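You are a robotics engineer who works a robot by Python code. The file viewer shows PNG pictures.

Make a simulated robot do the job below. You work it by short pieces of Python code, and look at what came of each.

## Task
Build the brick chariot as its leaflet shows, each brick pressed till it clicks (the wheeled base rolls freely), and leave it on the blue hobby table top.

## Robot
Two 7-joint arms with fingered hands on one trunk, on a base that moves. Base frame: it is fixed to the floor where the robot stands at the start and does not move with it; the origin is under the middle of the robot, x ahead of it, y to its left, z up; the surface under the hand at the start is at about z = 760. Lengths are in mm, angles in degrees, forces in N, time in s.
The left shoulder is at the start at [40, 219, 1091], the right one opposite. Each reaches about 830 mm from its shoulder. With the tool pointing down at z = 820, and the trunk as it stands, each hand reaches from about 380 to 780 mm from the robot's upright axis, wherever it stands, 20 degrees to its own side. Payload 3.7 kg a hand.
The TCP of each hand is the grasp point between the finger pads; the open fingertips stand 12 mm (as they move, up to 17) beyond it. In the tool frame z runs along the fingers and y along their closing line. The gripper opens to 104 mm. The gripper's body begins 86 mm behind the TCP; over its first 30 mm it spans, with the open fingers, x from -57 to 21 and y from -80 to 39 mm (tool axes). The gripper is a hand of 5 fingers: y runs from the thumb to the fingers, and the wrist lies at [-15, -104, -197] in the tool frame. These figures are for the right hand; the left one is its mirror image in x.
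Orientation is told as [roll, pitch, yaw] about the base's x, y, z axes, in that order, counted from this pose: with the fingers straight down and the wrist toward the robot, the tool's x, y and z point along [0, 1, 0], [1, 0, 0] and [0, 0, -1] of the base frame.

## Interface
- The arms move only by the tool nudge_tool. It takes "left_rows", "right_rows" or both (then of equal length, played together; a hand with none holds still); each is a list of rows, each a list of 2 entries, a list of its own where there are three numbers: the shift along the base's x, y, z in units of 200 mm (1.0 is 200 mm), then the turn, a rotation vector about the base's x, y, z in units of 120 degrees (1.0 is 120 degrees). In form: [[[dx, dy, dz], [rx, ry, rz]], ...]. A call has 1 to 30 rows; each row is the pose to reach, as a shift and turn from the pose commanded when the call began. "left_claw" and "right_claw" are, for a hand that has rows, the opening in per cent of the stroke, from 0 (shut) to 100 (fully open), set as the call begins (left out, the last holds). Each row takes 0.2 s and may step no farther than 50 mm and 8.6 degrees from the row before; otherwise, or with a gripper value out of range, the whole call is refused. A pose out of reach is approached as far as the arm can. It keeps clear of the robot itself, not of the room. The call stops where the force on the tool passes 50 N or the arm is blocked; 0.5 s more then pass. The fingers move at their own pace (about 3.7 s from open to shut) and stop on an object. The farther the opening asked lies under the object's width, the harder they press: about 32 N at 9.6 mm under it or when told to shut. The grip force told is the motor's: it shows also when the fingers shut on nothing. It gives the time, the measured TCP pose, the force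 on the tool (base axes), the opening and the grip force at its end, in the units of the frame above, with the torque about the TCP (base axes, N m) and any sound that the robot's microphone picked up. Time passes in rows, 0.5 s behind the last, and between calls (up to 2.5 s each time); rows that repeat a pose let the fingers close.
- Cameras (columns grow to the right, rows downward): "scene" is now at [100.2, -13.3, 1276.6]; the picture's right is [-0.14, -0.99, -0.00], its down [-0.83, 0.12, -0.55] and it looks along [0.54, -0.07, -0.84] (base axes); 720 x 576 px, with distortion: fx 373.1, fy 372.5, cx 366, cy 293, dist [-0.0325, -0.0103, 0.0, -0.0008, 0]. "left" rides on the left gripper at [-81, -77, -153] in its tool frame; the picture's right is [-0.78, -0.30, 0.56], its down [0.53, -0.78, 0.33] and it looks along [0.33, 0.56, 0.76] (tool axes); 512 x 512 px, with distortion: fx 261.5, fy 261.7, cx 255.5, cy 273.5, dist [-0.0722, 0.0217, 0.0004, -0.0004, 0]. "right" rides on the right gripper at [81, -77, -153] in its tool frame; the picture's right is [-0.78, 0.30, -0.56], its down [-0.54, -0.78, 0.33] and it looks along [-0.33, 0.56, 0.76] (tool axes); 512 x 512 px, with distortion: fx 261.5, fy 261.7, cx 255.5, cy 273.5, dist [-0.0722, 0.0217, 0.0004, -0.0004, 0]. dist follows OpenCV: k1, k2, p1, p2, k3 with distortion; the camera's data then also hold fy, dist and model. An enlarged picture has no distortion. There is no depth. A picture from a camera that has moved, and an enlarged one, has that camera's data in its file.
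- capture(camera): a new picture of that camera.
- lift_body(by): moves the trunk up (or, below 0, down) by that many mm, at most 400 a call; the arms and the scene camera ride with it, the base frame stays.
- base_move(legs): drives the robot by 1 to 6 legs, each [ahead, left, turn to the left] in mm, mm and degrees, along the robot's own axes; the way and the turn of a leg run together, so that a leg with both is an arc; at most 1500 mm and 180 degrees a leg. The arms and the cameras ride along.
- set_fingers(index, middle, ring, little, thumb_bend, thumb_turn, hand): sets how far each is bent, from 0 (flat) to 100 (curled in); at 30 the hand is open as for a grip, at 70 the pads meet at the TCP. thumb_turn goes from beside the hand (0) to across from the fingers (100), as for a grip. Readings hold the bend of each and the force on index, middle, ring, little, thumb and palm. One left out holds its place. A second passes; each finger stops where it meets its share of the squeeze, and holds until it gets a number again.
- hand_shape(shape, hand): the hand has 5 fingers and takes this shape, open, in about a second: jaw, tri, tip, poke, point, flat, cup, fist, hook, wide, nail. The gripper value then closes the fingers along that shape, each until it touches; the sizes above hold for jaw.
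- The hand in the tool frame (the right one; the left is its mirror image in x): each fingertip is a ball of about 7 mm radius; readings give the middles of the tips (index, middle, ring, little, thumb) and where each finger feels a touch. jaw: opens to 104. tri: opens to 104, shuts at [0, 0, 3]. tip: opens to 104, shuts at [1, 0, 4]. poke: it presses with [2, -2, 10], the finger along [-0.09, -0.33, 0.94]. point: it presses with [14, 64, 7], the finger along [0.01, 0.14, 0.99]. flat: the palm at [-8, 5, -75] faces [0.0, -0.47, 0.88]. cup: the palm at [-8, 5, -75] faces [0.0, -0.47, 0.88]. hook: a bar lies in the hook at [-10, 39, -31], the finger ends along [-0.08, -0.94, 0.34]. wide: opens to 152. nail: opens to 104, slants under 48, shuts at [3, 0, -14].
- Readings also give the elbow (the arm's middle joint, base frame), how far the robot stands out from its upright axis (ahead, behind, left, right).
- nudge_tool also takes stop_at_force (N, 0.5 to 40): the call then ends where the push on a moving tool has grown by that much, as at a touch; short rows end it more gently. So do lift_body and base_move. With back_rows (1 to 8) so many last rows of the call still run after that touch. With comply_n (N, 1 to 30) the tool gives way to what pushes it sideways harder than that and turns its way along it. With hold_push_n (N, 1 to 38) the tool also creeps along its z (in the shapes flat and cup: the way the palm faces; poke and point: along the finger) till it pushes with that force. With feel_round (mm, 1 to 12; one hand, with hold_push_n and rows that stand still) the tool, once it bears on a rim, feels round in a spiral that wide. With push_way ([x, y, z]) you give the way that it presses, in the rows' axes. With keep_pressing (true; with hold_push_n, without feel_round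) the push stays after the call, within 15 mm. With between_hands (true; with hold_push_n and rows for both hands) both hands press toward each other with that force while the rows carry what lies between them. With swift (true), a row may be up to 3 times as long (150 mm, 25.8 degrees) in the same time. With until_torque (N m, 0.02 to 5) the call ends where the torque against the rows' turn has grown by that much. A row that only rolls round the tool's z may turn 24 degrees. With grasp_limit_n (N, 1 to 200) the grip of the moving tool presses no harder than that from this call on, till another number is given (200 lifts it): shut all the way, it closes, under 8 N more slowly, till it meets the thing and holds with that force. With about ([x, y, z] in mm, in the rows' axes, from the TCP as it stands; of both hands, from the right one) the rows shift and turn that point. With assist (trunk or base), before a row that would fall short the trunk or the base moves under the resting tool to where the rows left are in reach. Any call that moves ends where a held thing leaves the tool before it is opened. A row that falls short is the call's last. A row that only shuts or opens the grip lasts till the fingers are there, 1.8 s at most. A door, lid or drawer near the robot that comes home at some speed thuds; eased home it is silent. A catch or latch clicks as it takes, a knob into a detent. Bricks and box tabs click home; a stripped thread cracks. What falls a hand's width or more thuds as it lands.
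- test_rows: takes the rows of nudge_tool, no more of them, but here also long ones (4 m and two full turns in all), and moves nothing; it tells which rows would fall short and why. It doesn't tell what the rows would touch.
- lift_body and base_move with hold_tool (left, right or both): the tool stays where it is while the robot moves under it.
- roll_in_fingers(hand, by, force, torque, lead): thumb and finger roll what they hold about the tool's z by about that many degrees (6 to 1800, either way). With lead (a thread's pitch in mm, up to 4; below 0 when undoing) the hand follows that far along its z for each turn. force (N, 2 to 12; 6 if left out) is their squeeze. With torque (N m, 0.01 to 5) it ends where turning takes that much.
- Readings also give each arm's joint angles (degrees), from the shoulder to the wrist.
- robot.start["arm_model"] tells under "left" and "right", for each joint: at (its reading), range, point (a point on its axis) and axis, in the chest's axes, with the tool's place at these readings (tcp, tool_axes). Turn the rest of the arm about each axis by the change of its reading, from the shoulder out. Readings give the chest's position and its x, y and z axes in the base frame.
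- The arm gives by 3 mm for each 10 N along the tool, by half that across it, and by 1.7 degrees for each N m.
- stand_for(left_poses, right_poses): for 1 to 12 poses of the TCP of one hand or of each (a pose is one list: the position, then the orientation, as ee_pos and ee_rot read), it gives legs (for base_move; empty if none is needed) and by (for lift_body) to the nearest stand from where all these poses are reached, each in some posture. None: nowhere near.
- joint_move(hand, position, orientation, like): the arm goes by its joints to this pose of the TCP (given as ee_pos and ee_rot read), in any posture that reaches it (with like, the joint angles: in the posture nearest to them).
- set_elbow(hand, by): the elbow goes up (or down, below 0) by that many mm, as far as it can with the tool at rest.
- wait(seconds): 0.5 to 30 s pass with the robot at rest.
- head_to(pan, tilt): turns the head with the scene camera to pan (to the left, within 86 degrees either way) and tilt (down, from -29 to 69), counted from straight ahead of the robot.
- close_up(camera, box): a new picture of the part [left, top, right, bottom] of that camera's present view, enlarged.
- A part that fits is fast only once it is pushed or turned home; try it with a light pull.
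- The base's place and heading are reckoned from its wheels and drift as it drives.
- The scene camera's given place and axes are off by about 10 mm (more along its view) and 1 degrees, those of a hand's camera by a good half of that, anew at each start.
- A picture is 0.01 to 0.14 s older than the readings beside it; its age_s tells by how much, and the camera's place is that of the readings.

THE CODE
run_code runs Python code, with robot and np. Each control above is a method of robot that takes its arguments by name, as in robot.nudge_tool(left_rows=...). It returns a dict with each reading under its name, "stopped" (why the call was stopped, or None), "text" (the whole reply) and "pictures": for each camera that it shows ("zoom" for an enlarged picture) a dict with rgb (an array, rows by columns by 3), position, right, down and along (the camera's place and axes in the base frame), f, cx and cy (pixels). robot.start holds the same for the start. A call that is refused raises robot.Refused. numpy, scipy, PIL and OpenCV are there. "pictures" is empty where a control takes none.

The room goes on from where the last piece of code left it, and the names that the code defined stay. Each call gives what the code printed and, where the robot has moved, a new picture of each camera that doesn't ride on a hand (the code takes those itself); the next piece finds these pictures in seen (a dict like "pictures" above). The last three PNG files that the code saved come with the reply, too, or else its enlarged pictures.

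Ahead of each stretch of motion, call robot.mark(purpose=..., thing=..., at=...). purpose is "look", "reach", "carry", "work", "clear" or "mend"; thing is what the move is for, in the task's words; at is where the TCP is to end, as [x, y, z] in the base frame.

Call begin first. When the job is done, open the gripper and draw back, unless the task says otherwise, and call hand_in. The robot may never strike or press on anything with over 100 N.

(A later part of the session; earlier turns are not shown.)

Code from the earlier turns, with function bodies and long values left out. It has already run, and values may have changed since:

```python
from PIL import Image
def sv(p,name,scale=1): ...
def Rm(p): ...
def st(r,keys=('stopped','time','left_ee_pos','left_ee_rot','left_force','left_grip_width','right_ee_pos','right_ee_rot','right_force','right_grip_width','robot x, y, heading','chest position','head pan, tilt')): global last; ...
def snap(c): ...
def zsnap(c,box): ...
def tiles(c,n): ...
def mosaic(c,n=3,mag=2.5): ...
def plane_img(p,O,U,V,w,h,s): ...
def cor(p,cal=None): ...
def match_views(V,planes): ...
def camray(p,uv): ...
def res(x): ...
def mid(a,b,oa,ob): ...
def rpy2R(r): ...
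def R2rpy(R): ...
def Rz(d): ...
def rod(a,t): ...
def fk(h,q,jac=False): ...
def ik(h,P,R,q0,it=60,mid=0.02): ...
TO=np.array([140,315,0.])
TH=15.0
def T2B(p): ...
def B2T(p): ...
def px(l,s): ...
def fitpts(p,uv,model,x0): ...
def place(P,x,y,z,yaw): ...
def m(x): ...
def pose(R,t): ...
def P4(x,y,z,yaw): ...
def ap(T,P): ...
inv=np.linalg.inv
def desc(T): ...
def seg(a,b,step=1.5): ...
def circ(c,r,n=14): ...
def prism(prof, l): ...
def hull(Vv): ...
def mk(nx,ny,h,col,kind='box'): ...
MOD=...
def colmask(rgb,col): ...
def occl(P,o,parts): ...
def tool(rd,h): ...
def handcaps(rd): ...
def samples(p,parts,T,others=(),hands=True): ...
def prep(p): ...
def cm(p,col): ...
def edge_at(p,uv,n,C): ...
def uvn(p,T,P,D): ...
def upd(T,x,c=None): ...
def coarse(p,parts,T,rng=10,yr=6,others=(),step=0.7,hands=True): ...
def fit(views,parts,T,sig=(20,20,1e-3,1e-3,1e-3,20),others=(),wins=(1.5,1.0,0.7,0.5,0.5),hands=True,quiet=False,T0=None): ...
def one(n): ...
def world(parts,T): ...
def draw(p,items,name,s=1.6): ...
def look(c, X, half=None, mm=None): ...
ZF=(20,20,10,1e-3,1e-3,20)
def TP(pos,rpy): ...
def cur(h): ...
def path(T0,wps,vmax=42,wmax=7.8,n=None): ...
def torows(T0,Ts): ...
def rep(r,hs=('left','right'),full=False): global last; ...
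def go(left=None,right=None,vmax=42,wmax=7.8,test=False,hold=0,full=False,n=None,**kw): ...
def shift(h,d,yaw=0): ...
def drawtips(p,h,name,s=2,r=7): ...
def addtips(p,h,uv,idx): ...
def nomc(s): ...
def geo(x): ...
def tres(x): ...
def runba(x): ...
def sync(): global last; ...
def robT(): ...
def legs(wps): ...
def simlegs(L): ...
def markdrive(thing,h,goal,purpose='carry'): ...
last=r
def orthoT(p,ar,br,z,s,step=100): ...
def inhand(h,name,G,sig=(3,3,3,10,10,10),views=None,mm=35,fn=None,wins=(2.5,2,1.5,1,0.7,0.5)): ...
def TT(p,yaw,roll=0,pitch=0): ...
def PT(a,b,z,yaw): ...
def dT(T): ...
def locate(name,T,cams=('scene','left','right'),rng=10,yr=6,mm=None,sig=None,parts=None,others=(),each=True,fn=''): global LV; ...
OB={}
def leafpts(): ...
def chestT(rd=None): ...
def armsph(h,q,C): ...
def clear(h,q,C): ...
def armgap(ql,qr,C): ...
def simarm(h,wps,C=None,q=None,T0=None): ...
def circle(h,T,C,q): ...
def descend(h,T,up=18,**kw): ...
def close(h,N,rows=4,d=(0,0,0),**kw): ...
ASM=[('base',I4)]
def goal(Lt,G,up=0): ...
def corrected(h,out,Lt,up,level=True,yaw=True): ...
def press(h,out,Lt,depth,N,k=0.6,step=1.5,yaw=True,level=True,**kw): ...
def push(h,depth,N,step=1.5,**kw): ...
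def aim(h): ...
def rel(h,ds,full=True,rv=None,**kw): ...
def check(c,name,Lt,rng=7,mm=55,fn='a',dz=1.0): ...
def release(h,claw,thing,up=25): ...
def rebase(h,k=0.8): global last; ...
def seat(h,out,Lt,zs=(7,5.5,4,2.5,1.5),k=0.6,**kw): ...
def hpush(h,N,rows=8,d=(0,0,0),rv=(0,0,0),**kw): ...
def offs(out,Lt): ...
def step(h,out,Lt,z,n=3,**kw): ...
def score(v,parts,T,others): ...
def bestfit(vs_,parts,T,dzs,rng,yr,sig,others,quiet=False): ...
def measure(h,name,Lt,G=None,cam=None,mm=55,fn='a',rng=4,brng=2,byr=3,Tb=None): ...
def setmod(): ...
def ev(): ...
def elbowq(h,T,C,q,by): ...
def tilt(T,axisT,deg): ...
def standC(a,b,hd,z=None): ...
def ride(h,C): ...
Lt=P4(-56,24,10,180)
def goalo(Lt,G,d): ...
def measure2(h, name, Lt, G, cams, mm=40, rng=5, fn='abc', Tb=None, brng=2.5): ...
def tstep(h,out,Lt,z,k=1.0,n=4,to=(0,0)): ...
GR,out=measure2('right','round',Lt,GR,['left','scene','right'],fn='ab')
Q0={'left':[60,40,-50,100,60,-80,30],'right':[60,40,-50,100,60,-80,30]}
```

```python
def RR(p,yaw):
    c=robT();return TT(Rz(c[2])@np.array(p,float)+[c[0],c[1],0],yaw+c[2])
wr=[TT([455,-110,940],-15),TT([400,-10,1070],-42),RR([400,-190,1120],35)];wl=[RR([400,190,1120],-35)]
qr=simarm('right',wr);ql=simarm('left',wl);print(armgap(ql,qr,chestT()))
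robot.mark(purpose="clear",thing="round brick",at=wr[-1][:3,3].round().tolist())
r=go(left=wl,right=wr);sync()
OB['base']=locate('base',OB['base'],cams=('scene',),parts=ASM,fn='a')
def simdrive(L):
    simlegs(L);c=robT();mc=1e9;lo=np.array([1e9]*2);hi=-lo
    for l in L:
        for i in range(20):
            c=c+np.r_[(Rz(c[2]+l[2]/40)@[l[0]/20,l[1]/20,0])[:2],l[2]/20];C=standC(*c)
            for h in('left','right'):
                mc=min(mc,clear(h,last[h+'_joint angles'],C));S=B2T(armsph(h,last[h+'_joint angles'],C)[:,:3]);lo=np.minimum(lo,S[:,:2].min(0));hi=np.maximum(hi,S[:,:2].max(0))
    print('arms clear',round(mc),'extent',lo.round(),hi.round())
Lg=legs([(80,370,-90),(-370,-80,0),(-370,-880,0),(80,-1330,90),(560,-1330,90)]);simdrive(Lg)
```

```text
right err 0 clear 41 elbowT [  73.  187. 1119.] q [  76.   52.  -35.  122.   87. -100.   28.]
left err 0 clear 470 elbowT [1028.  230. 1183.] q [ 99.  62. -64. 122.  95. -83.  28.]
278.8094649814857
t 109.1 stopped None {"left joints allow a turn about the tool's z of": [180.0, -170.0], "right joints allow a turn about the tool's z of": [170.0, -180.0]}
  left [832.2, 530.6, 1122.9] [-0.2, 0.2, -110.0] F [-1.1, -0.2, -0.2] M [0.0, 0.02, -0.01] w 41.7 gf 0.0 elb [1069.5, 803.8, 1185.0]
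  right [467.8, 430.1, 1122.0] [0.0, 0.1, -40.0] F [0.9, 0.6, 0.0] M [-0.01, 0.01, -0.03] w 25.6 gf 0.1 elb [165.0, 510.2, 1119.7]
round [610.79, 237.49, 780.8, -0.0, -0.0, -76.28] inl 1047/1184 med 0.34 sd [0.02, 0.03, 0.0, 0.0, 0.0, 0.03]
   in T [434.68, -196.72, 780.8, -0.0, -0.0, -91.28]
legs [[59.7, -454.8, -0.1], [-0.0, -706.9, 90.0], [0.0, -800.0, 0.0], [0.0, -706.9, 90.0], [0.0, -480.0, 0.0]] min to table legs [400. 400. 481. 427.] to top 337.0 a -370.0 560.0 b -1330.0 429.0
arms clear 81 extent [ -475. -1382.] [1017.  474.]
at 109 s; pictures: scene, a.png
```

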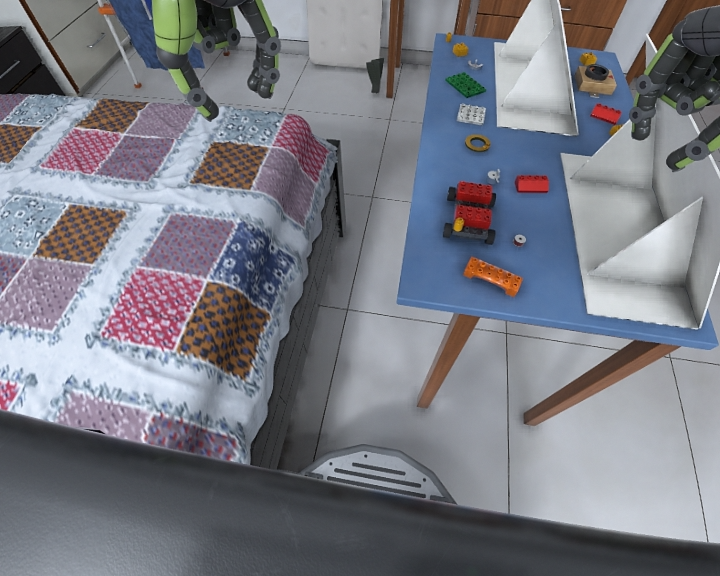

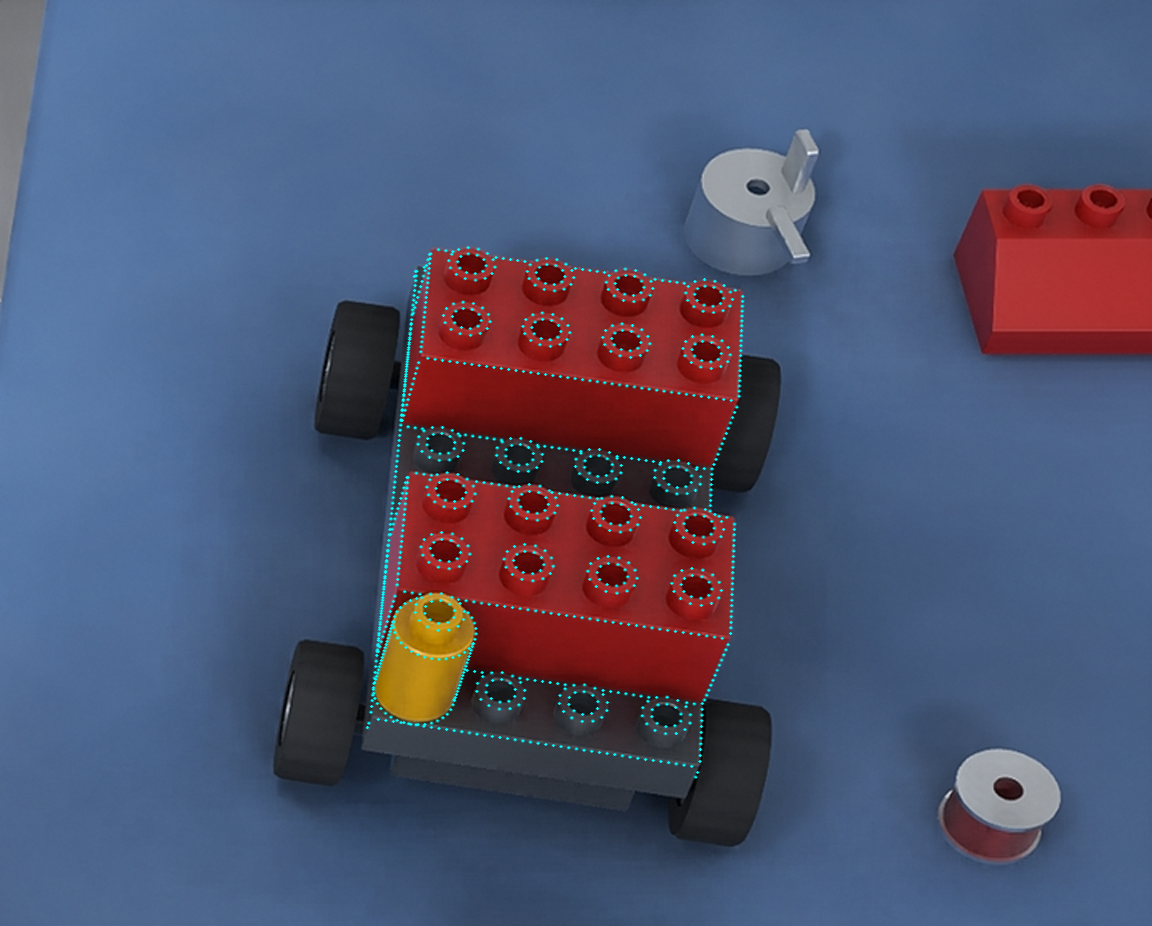

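```python
markdrive('second round brick and green plate','left',(560,-1330,90),'reach')
r=rep(robot.base_move(legs=Lg));print(robT());sync()
S7=cor(snap('scene'));Image.fromarray(orthoT(S7,(-50,650),(-1050,-400),760,1.3,50)).save('a.png');Image.fromarray(orthoT(S7,(-400,1600),(-1500,800),0,0.4,200)).save('b.png')
```

```text
t 126.5 stopped None {'cut short': 'leg 2, 4'}
  left [741.5, -480.2, 1120.8] [-0.4, 0.3, 70.8] F [0.1, -0.6, 0.1] M [-0.03, -0.04, -0.02] w 41.7 gf 0.1 elb [509.2, -759.6, 1181.5]
  right [1106.1, -372.6, 1121.9] [0.0, 0.2, 140.8] F [-0.8, -0.2, -0.5] M [0.02, -0.03, -0.03] w 25.6 gf 0.0 elb [1412.1, -450.7, 1118.4]
[  576.57980318 -1322.80326223    91.        ]
at 127 s; pictures: scene, a.png, b.png
```

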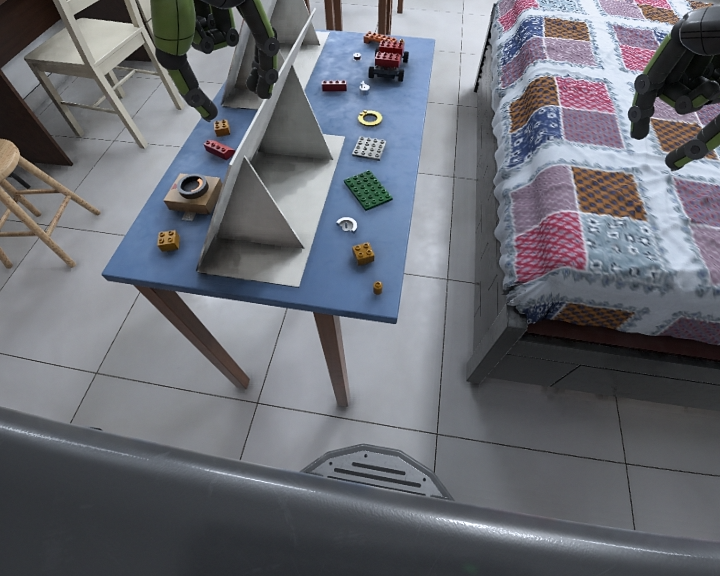

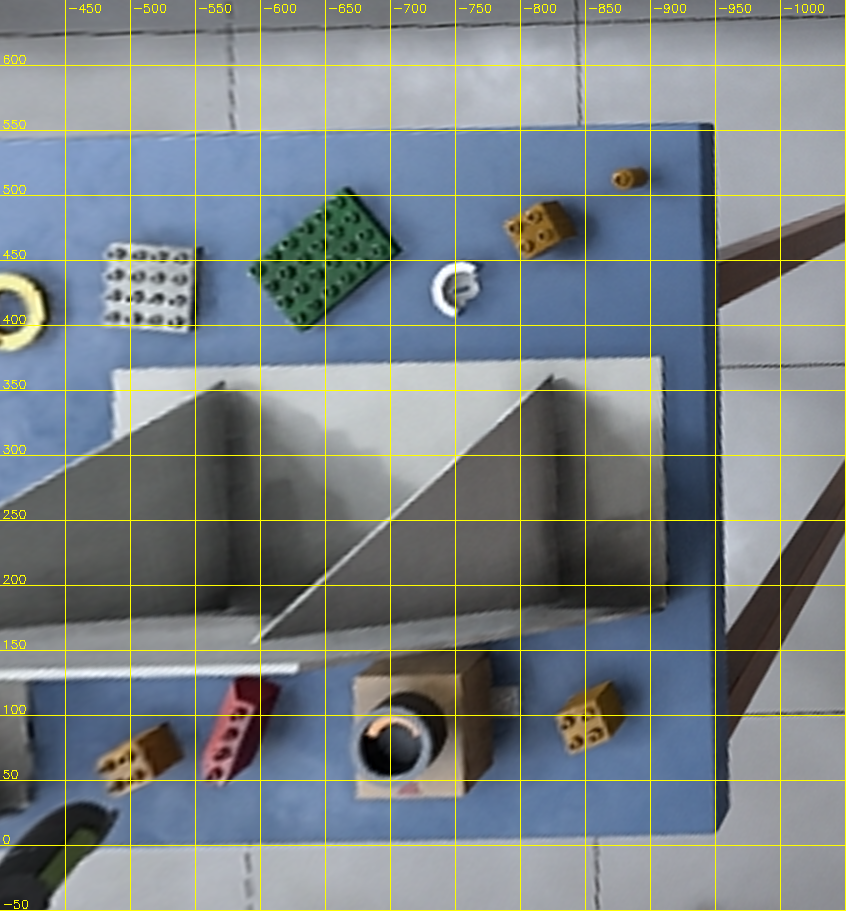

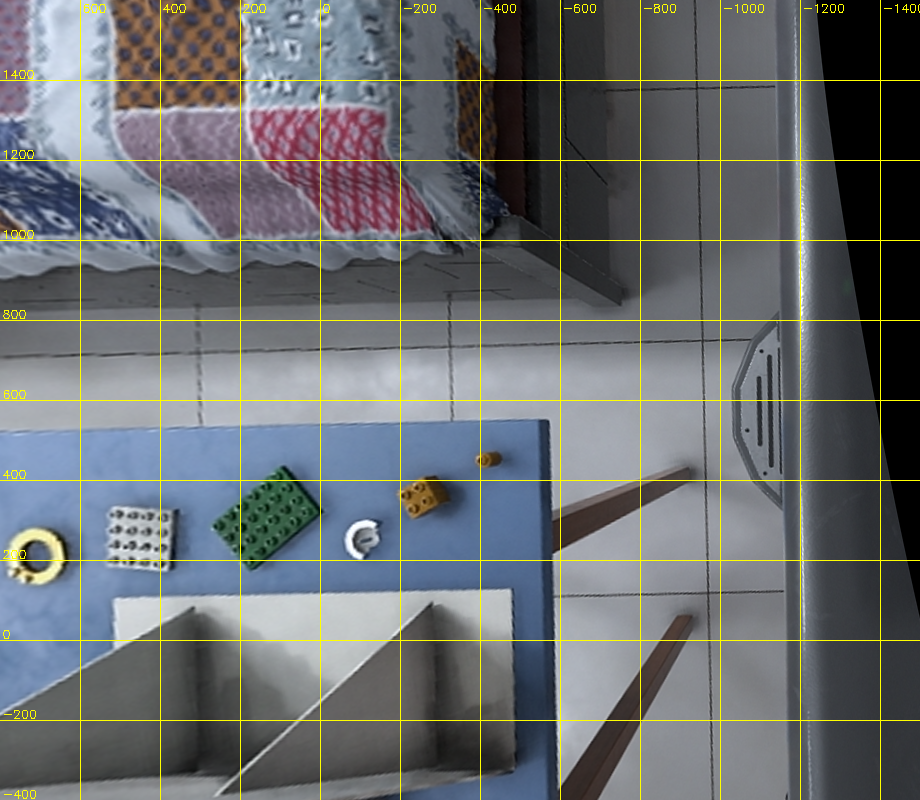

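```python
def reloc(Tm,Tk):
    # Tm: a thing's pose as now measured; Tk: its pose as held so far
    global TO,TH
    D=Tm@inv(Tk);D[2,3]=0;F=D@P4(*TO,TH);TO=F[:3,3].copy();TO[2]=0;TH=desc(F)[5]
    for k in OB: OB[k]=D@OB[k]
    print('table frame',TO.round(1),TH,'robot',robT().round(1))
OB['green']=PT(452.5,-675.5,760,-51.4);OB['round2']=PT(507,-917,760,0);OB['yellow3']=PT(472,-846,760,-60);OB['white']=PT(434,-542,760,-6)
OB['yellow1']=P4(355.7,-179.2,760,-50.1);OB['slope1']=P4(395,-241.5,760,-7.8);OB['yellow2']=PT(102,-873,760,-60)
Tm=locate('green',PT(451,-651,760,-50.6),cams=('scene',),rng=7,fn='a');reloc(Tm,OB['green'])
OB['white']=locate('white',OB['white'],cams=('scene',),rng=7,fn='b');OB['round2']=locate('round',OB['round2'],cams=('scene',))
OB['yellow3']=locate('yellow',OB['yellow3'],cams=('scene',),yr=45,fn='c');OB['yellow2']=locate('yellow',OB['yellow2'],cams=('scene',),yr=45)
Lg=legs([(765,-1160,130)]);simdrive(Lg)
markdrive('second round brick and green plate','left',(765,-1160,130),'reach')
r=rep(robot.base_move(legs=Lg));print(robT())
r=robot.hand_shape(shape='tip',hand='left');r=robot.hand_shape(shape='tri',hand='right');last=r;sync();print(r['right_fingertips'])
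Tm=locate('green',OB['green'],cams=('scene',),rng=7);reloc(Tm,OB['green']);OB['round2']=locate('round',OB['round2'],cams=('scene','left'))
```

```text
green [746.45, -199.77, 760.0, -0.0, -0.0, -34.97] inl 813/886 med 0.31 sd [0.03, 0.03, 0.0, 0.0, 0.0, 0.05]
   in T [452.55, -654.19, 760.0, -0.0, -0.0, -49.97]
table frame [121.4 320.2   0. ] 16.43 robot [  559.8 -1347.     89.6]
white [692.7, -79.54, 760.0, -0.0, -0.0, 10.67] inl 557/624 med 0.29 sd [0.04, 0.05, 0.0, 0.0, 0.0, 0.09]
   in T [434.92, -545.0, 760.0, -0.0, -0.0, -5.76]
round [867.84, -412.77, 760.0, -0.0, -0.0, 16.43] inl 71/118 med 0.56 sd [0.11, 0.14, 0.0, 0.0, 0.0, 0.0]
   in T [508.65, -914.16, 760.0, -0.0, -0.0, -0.0]
yellow [813.19, -357.67, 760.0, -0.0, -0.0, -44.61] inl 221/253 med 0.45 sd [0.07, 0.07, 0.0, 0.0, 0.0, 0.28]
   in T [471.82, -845.85, 760.0, -0.0, -0.0, -61.04]
yellow [467.69, -489.67, 760.0, -0.0, -0.0, -52.98] inl 224/248 med 0.56 sd [0.09, 0.09, 0.0, 0.0, 0.0, 0.34]
   in T [103.09, -874.74, 760.0, -0.0, -0.0, -69.41]
legs [[108.8, -261.8, 40.4]] min to table legs [1322.  691. 1130.  359.] to top 294.0 a 566.0 765.0 b -1344.0 -1160.0
arms clear 88 extent [   73. -1326.] [1033. -679.]
t 129.3 stopped None {}
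  left [739.9, -512.3, 1121.2] [-0.3, 0.4, 111.1] F [-0.3, 0.1, -0.5] M [-0.02, 0.04, -0.02] w 41.7 gf 0.1 elb [741.0, -875.6, 1181.7]
  right [950.0, -195.7, 1121.5] [0.1, 0.2, -179.0] F [-0.5, 1.1, -0.5] M [0.01, 0.01, 0.0] w 25.6 gf 0.1 elb [1234.8, -61.3, 1120.0]
[  761.61310646 -1161.75159295   129.67      ]
[[8.2, 56.6, 2.3], [-8.8, 53.6, 4.6], [-25.0, -6.7, -56.3], [-36.3, -7.8, -61.7], [0.1, -58.5, 2.0]]
green [747.56, -198.55, 760.0, -0.0, -0.0, -35.17] inl 717/887 med 0.34 sd [0.03, 0.03, 0.0, 0.0, 0.0, 0.05]
   in T [453.87, -674.67, 760.0, -0.0, -0.0, -51.6]
table frame [124.3 323.5   0. ] 16.23 robot [  762.  -1161.4   129.9]
    scene [508.51, -914.26, 760.0, -0.0, -0.0, 0.0]
    left [507.38, -914.05, 760.0, -0.0, -0.0, 0.0]
round [867.38, -411.96, 760.0, -0.0, -0.0, 16.23] inl 106/236 med 0.93 sd [0.13, 0.13, 0.0, 0.0, 0.0, 0.0]
   in T [507.91, -913.88, 760.0, -0.0, -0.0, 0.0]
at 133 s; pictures: scene, a.png, b.png, c.png
```

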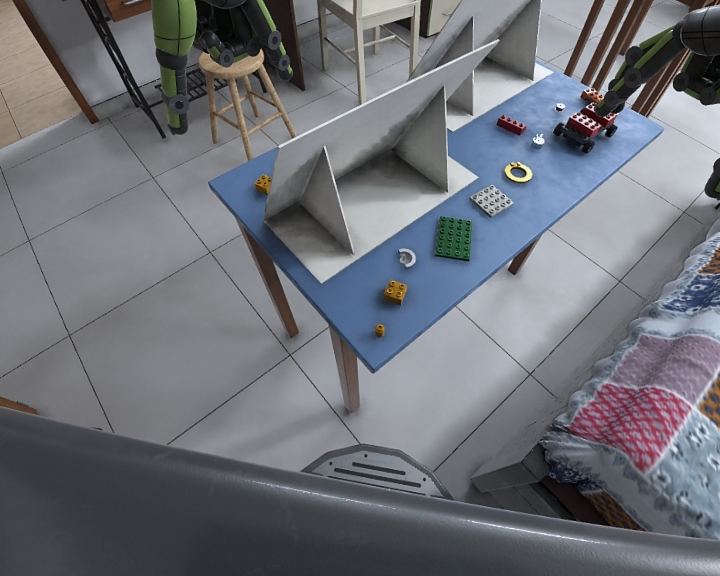

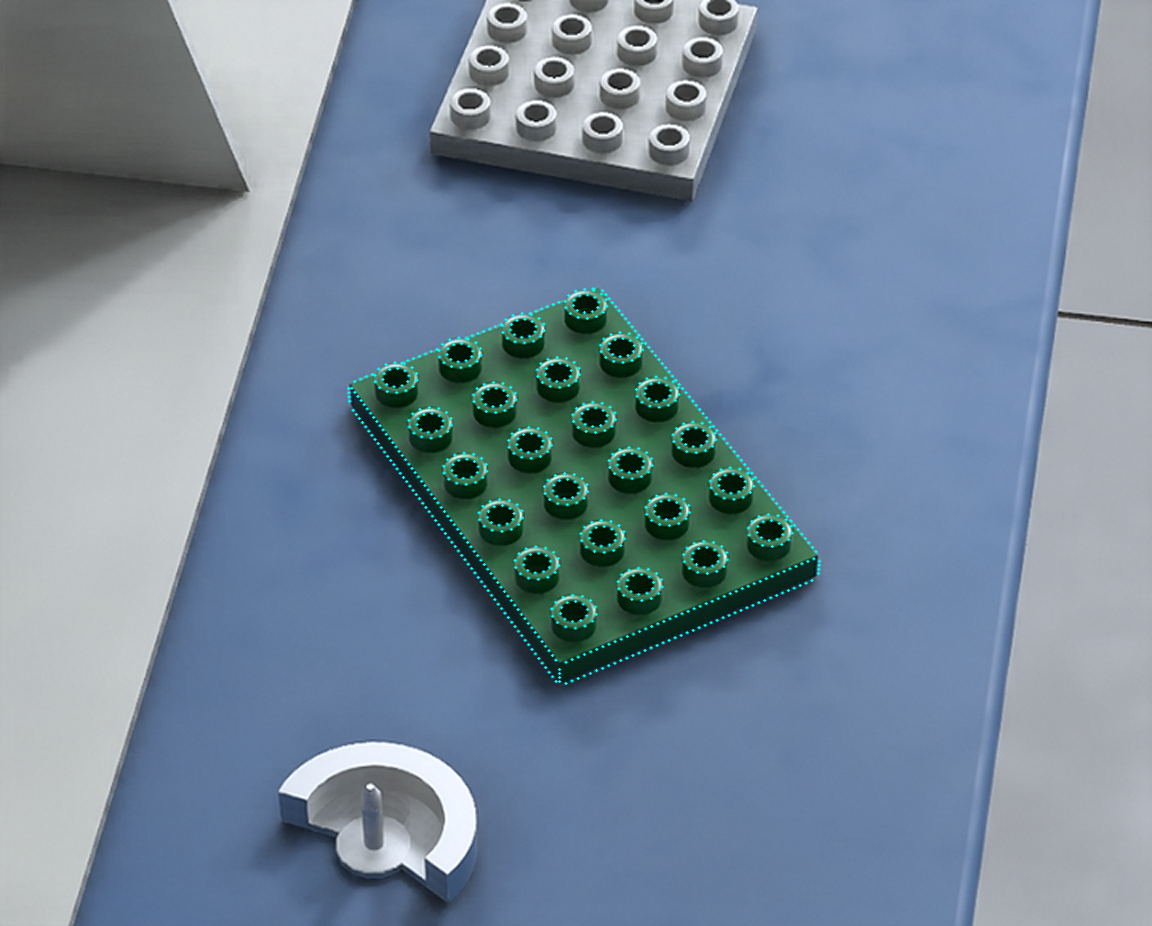

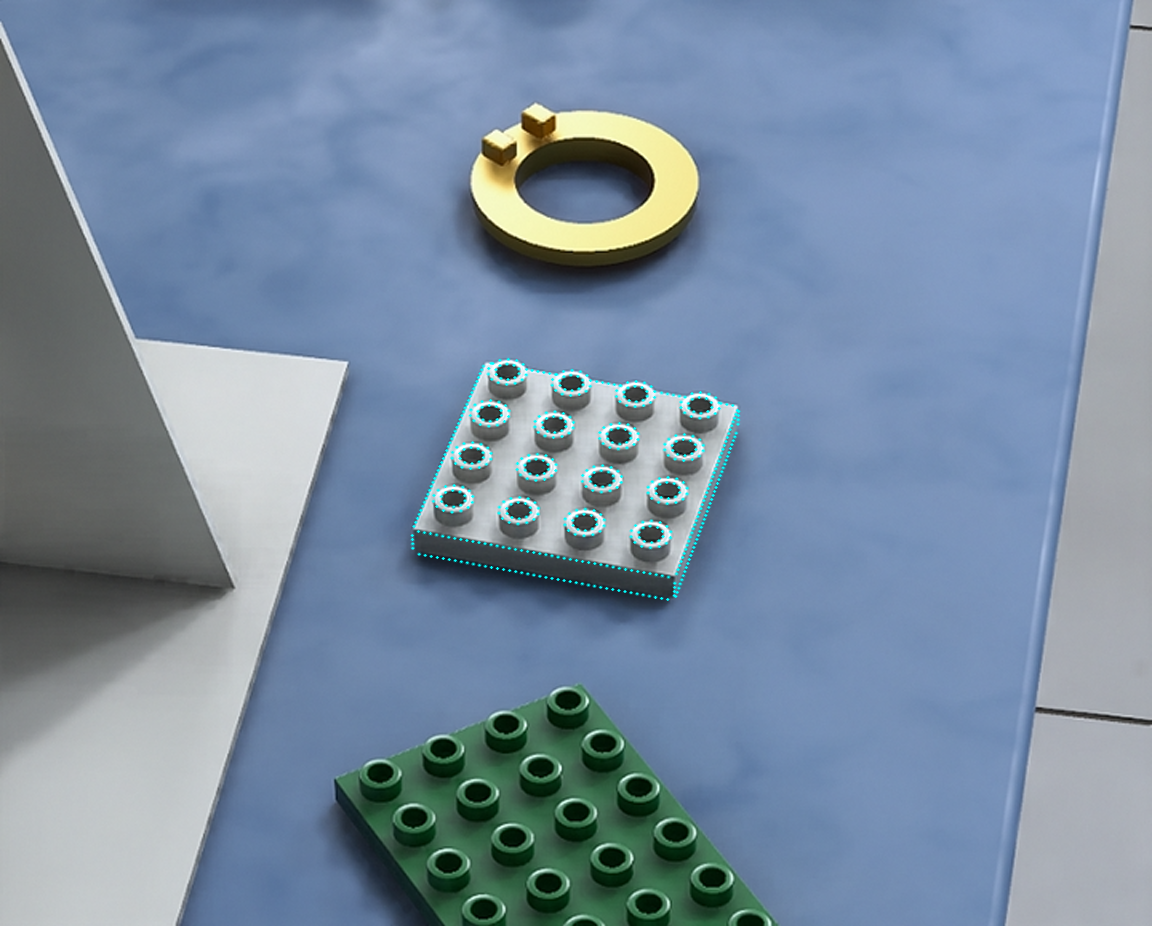

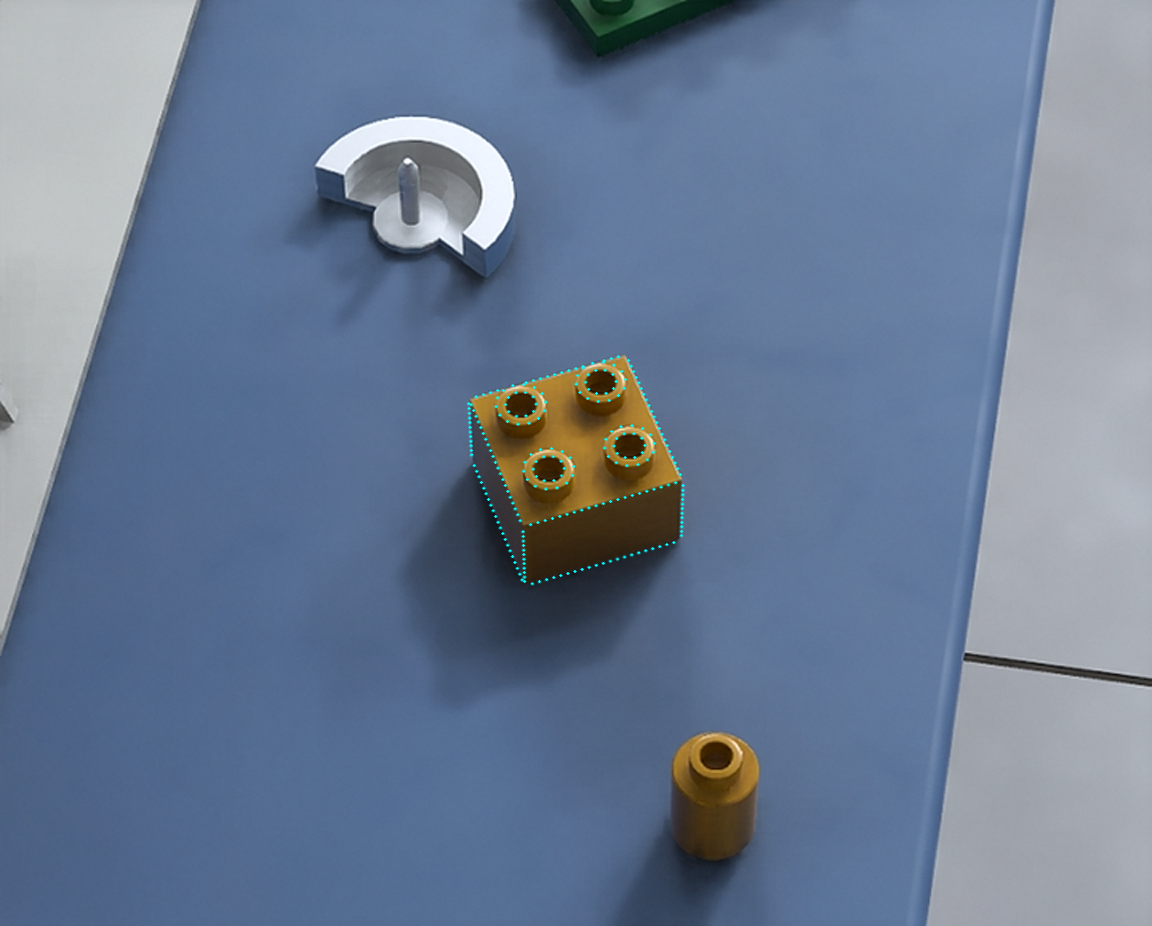

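```python
wl=[TT([490,-950,1050],85),TT([508,-914,880],72),TT([508,-914,815],72)];wr=[TT([500,-680,960],205),TT([452.5,-675.5,850],218.6),TT([452.5,-675.5,800],218.6)]
ql=simarm('left',wl);qr=simarm('right',wr);print(armgap(ql,qr,chestT()));go(left=wl,right=wr,test=True)
```

```text
left err 0 clear 80 elbowT [  270. -1229.  1042.] q [ 64.  43. -92. 126.  44. -54.  34.]
right err 0 clear 77 elbowT [ 785. -735. 1002.] q [ 59.  16. -52.  53.  84. -75. -67.]
137.58267359786265
12 every row is in reach
left fingertips at the last pose, as now bent (base frame): [[869.0, -355.0, 813.0], [858.0, -416.0, 862.0], [842.0, -419.0, 870.0], [830.0, -419.0, 877.0], [865.0, -473.0, 813.0]]
right fingertips at the last pose, as now bent (base frame): [[722.0, -251.0, 796.0], [707.0, -242.0, 795.0], [732.0, -178.0, 855.0], [723.0, -171.0, 861.0], [783.0, -151.0, 798.0]]
at 135 s; pictures: scene
```

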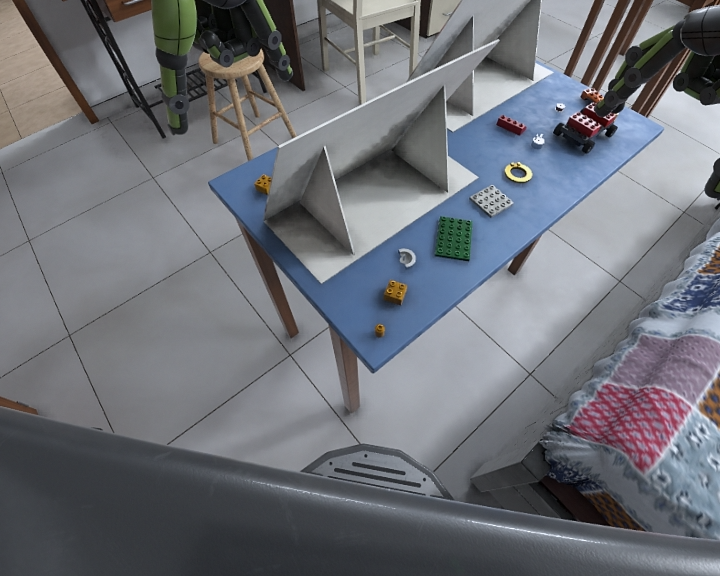

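```python
robot.mark(purpose="reach",thing="green plate and second round brick",at=T2B([452.5,-675.5,771]).round(1).tolist())
r=go(left=wl,right=wr,left_claw=32,right_claw=76,full=True);sync()
OB['round2']=locate('round',OB['round2'],cams=('left',),rng=5,mm=35,fn='a')
OB['green']=locate('green',OB['green'],cams=('right',),rng=5,yr=1.5,sig=(20,20,5,2,2,20),fn='b');print(desc(inv(cur('right'))@OB['green']));print(dT(cur('right')),dT(cur('left')));aim('right');aim('left')
sv(look('left',cur('right')[:3,3],mm=60),'c.png',1.6)
```

```text
t 137.9 stopped None {"left joints allow a turn about the tool's z of": [210.0, -70.0], "right joints allow a turn about the tool's z of": [190.0, -20.0]}
  left [868.5, -412.3, 813.9] [-0.1, 0.1, 88.3] F [0.1, 0.6, -1.1] M [0.0, 0.0, 0.0] w 30.1 gf 0.0 elb [730.7, -783.9, 1041.8]
    tips [[0.7, 23.6, 3.9], [9.7, -4.7, -47.2], [24.9, -6.7, -55.0], [37.1, -7.9, -60.4], [-0.4, -24.6, 3.2]] ff [0.0, 0.0, 0.0, 0.0, 0.0, 0.0] q [63.6, 43.1, -91.0, 126.6, 43.8, -54.1, 33.4]
  right [748.3, -196.5, 797.0] [0.0, 0.1, -125.2] F [0.0, 0.9, 0.4] M [0.0, 0.01, 0.0] w 79.4 gf 0.1 elb [1088.6, -160.6, 996.4]
    tips [[9.3, 47.0, 4.0], [-8.9, 46.0, 3.4], [-25.0, -6.7, -56.3], [-36.3, -7.8, -61.7], [-0.6, -48.1, 3.0]] ff [0.0, 0.1, 0.0, 0.0, 0.1, 0.1] q [58.1, 16.5, -50.9, 53.8, 82.4, -75.9, -66.6]
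round [867.41, -411.55, 760.0, -0.0, -0.0, 16.23] inl 40/117 med 1.35 sd [0.14, 0.14, 0.0, 0.0, 0.0, 0.0]
   in T [508.06, -913.5, 760.0, -0.0, -0.0, 0.0]
green [745.77, -198.77, 756.96, -0.4, 0.11, -35.22] inl 687/739 med 0.29 sd [0.11, 0.04, 0.17, 0.15, 0.13, 0.05]
   in T [450.73, -675.19, 756.96, -0.4, 0.11, -51.45]
[-1.94, 2.75, 39.67, 179.67, -0.16, -0.07]
[454.11, -674.94, 796.63, 179.93, -0.05, -51.52] [509.04, -913.84, 813.94, -179.98, 0.1, 162.01]
aim - measured [-0.8 -0.8  2.3]
aim - measured [-0.9 -1.2  1.2]
at 138 s; pictures: scene, a.png, b.png, c.png
```

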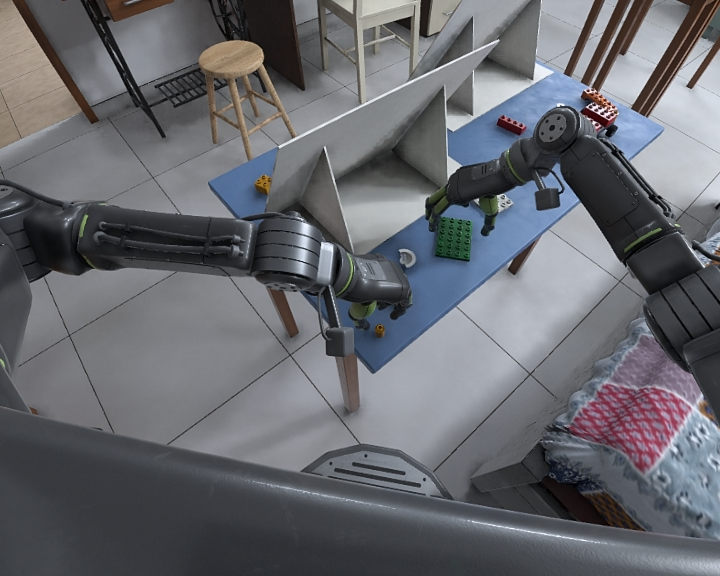

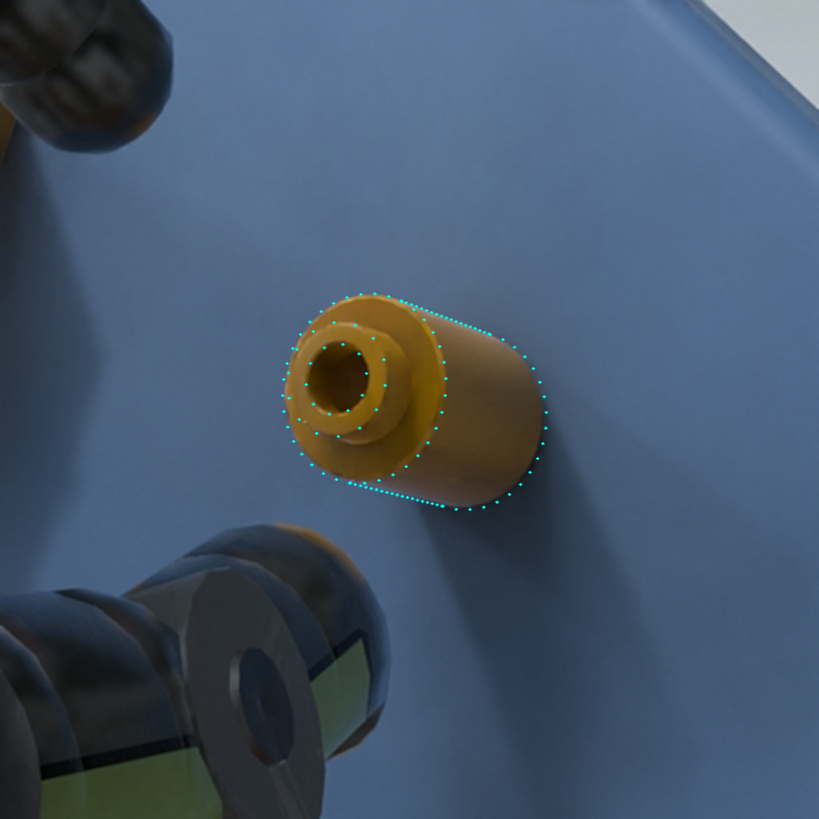

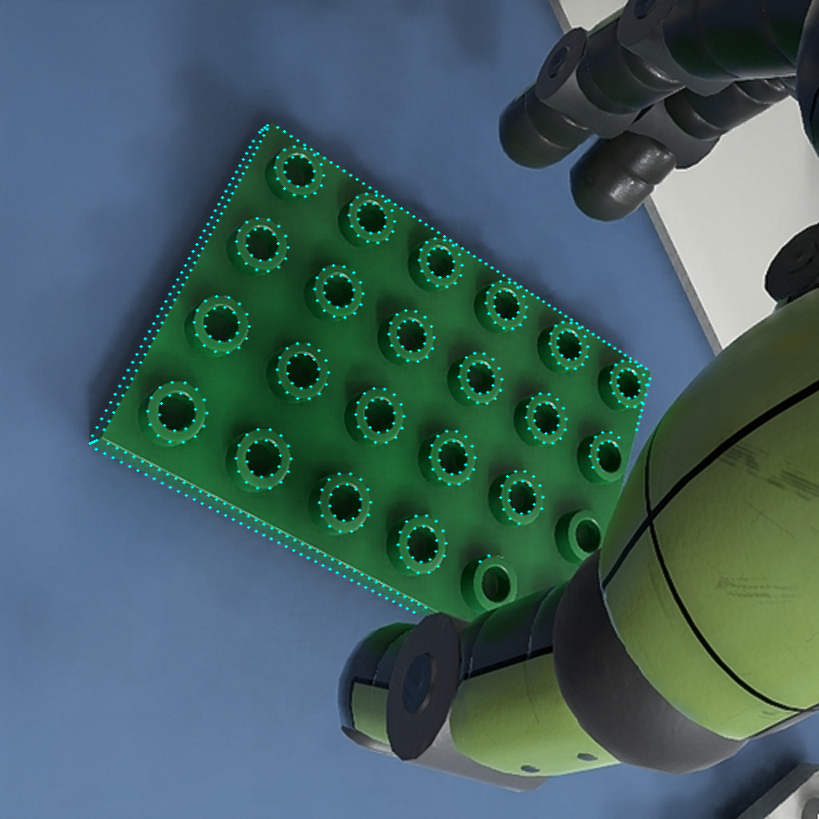

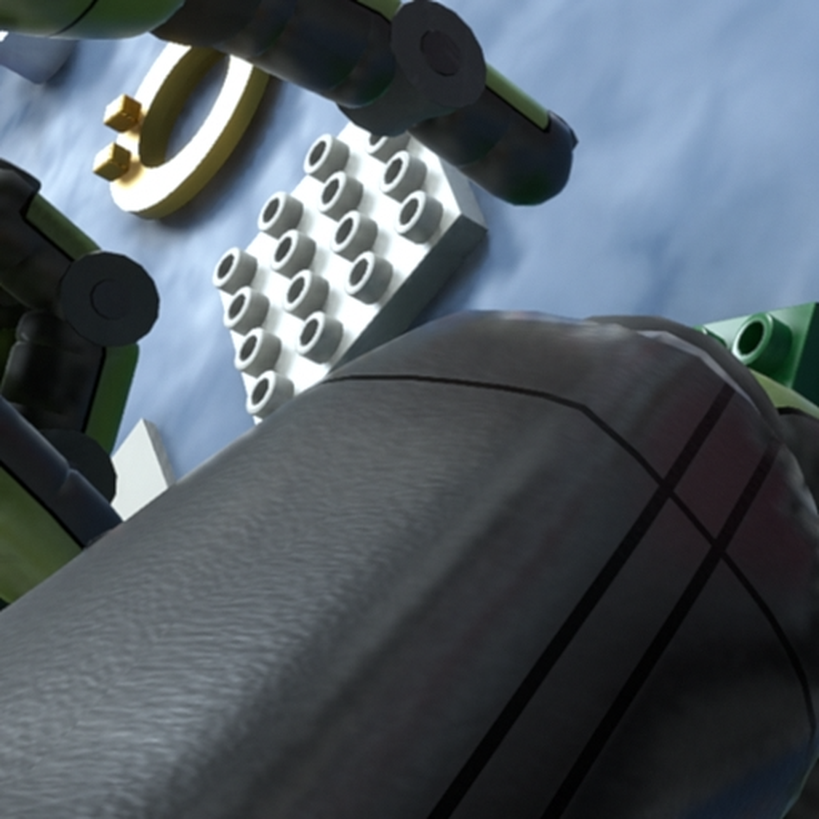

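```python
GAP=0.3;MOD['round']=mk(1,1,19.2,'yellow','round');GAP=0.1
OB['round2']=locate('round',OB['round2'],cams=('left','scene'),rng=5,mm=35,sig=(9,9,1.5,1e-3,1e-3,1e-3));OB['round2']=fit(LV[:1],one('round'),OB['round2'],(9,9,1e-3,1e-3,1e-3,1e-3))
g=ap(inv(cur('left')),OB['round2'][:3,3]);print(g)
Tl=cur('left')@pose(np.eye(3),g-[0.2,-0.8,19.5]);Tr_=cur('right')@pose(np.eye(3),[-1.9,3.2,26.5])
Ul=Tl.copy();Ul[2,3]+=22;Ur=Tr_.copy();Ur[2,3]+=14
r=go(left=[Ul,Tl],right=[Ur,Tr_],vmax=13,left_claw=25,right_claw=70,full=True);sync()
OB['round2']=locate('round',OB['round2'],cams=('left',),rng=4,mm=35);print(ap(inv(cur('left')),OB['round2'][:3,3]))
OB['green']=locate('green',OB['green'],cams=('right',),rng=5,yr=1.5,sig=(20,20,5,2,2,20),fn='b');print(desc(inv(cur('right'))@OB['green']))
sv(look('scene',cur('right')[:3,3],mm=60),'c.png',1.4)
```

```text
left [508.07, -913.31, 759.55, -0.0, -0.0, 0.0]
    scene [508.43, -914.25, 759.73, -0.0, -0.0, 0.0]
round [868.14, -412.13, 761.25, -0.0, -0.0, 16.23] inl 131/235 med 0.62 sd [0.24, 0.22, 0.55, 0.0, 0.0, 0.0]
   in T [508.59, -914.26, 761.25, -0.0, -0.0, 0.0]
round [868.1, -412.08, 761.25, -0.0, -0.0, 16.23] inl 65/117 med 0.55 sd [0.06, 0.06, 0.0, 0.0, 0.0, 0.0]
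[ 0.43169267 -0.46977576 52.69219792]
t 139.2 stopped None {'right_touch': [None, [-13.4, 42.8, 11.9], None, None, None], "left joints allow a turn about the tool's z of": [210.0, -80.0], "right joints allow a turn about the tool's z of": [180.0, -20.0]}
  left [868.4, -412.9, 782.2] [-0.2, 0.2, 88.0] F [1.6, 0.1, 0.1] M [-0.01, 0.0, 0.05] w 26.6 gf 0.1 elb [738.3, -783.3, 1025.3]
    tips [[0.3, 19.7, 3.7], [9.7, -4.7, -47.2], [24.9, -6.7, -55.0], [36.7, -8.1, -62.5], [-0.7, -20.6, 2.9]] ff [0.1, 0.0, 0.0, 0.1, 0.1, 0.0] q [59.5, 42.4, -92.3, 123.1, 39.4, -50.9, 32.6]
  right [743.6, -199.2, 772.0] [0.0, 0.0, -125.2] F [1.0, 0.3, 0.8] M [-0.03, 0.01, 0.01] w 72.8 gf 0.0 elb [1079.2, -172.8, 994.2]
    tips [[8.9, 42.7, 4.1], [-8.6, 42.8, 3.4], [-24.2, -7.2, -55.6], [-37.7, -7.4, -60.7], [-0.2, -44.3, 3.1]] ff [0.1, 0.9, 0.0, 0.0, 0.0, 0.0] q [57.1, 14.2, -50.9, 48.8, 81.9, -73.7, -70.2]
round [868.45, -412.07, 761.25, -0.0, -0.0, 16.23] inl 42/111 med 1.22 sd [0.14, 0.14, 0.0, 0.0, 0.0, 0.0]
   in T [508.91, -914.29, 761.25, -0.0, -0.0, 0.0]
[ 0.39947605 -0.37428268 20.94110866]
green [745.2, -197.75, 758.01, -0.46, 0.15, -35.18] inl 612/668 med 0.28 sd [0.11, 0.05, 0.16, 0.16, 0.13, 0.06]
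   in T [450.47, -674.06, 758.01, -0.46, 0.15, -51.41]
[0.14, -1.85, 14.06, 179.67, -0.15, -0.12]
at 139 s; pictures: scene, b.png, c.png
```

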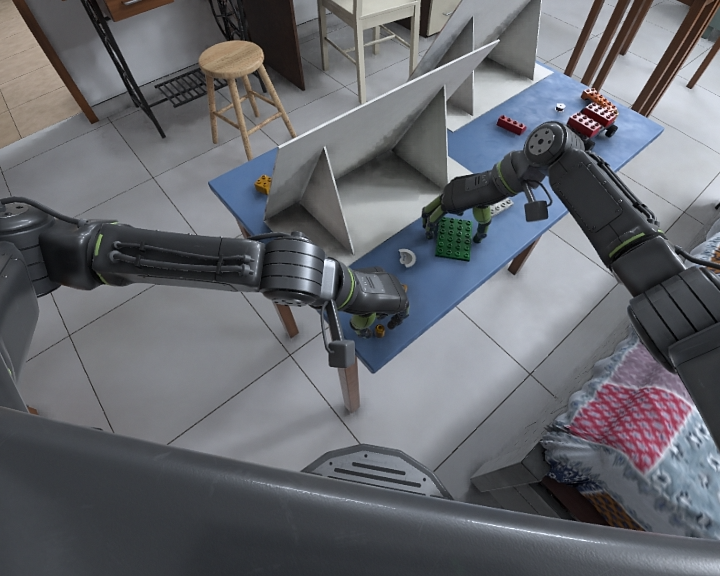

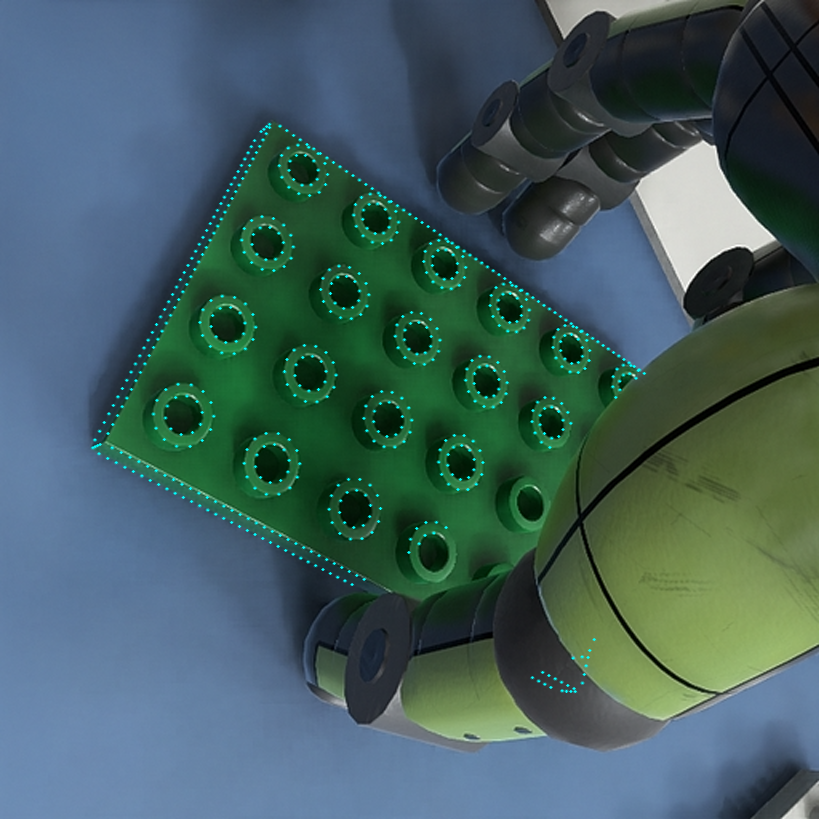

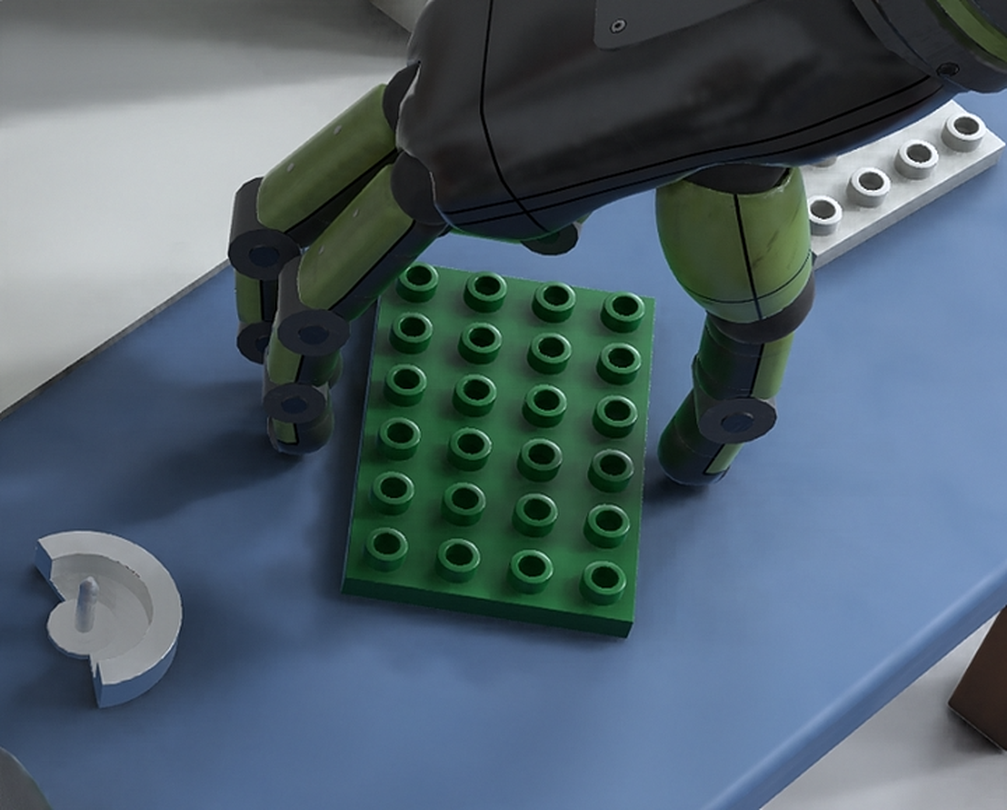

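```python
v=look('left',OB['round2'][:3,3]+[0,0,10],mm=32)
for z in (757,758,759,760,761,762):
    T=OB['round2'].copy();T[2,3]=z;T=coarse(v,one('round'),T,4,0,step=0.3);T=fit([v],one('round'),T,(9,9,1e-3,1e-3,1e-3,1e-3),wins=(.6,.4),quiet=True);print(z,ap(inv(cur('left')),T[:3,3]).round(2),round(score(v,one('round'),T,()),3))
Ty=locate('yellow',OB['yellow3'],cams=('left',),rng=4,sig=ZF,mm=35,fn='b');print(desc(inv(cur('left'))@Ty));drawtips(v,'left','a.png',1.6)
```

```text
757 [ 2.42  1.55 25.19] 2.333
758 [ 1.95  1.08 24.19] 2.284
759 [ 1.4   0.59 23.19] 2.2
760 [ 0.96  0.12 22.19] 2.161
761 [ 0.47 -0.38 21.19] 2.047
762 [ 0.19 -0.78 20.19] 1.922
yellow [812.92, -353.82, 760.41, -0.0, -0.0, -50.4] inl 1/11 med 0.00 sd [16.63, 14.82, 8.99, 0.0, 0.0, 19.52]
   in T [471.87, -842.84, 760.41, -0.0, -0.0, -66.63]
[57.68, 56.16, 21.71, 179.82, -0.04, -131.34]
at 139 s; pictures: b.png, a.png
```

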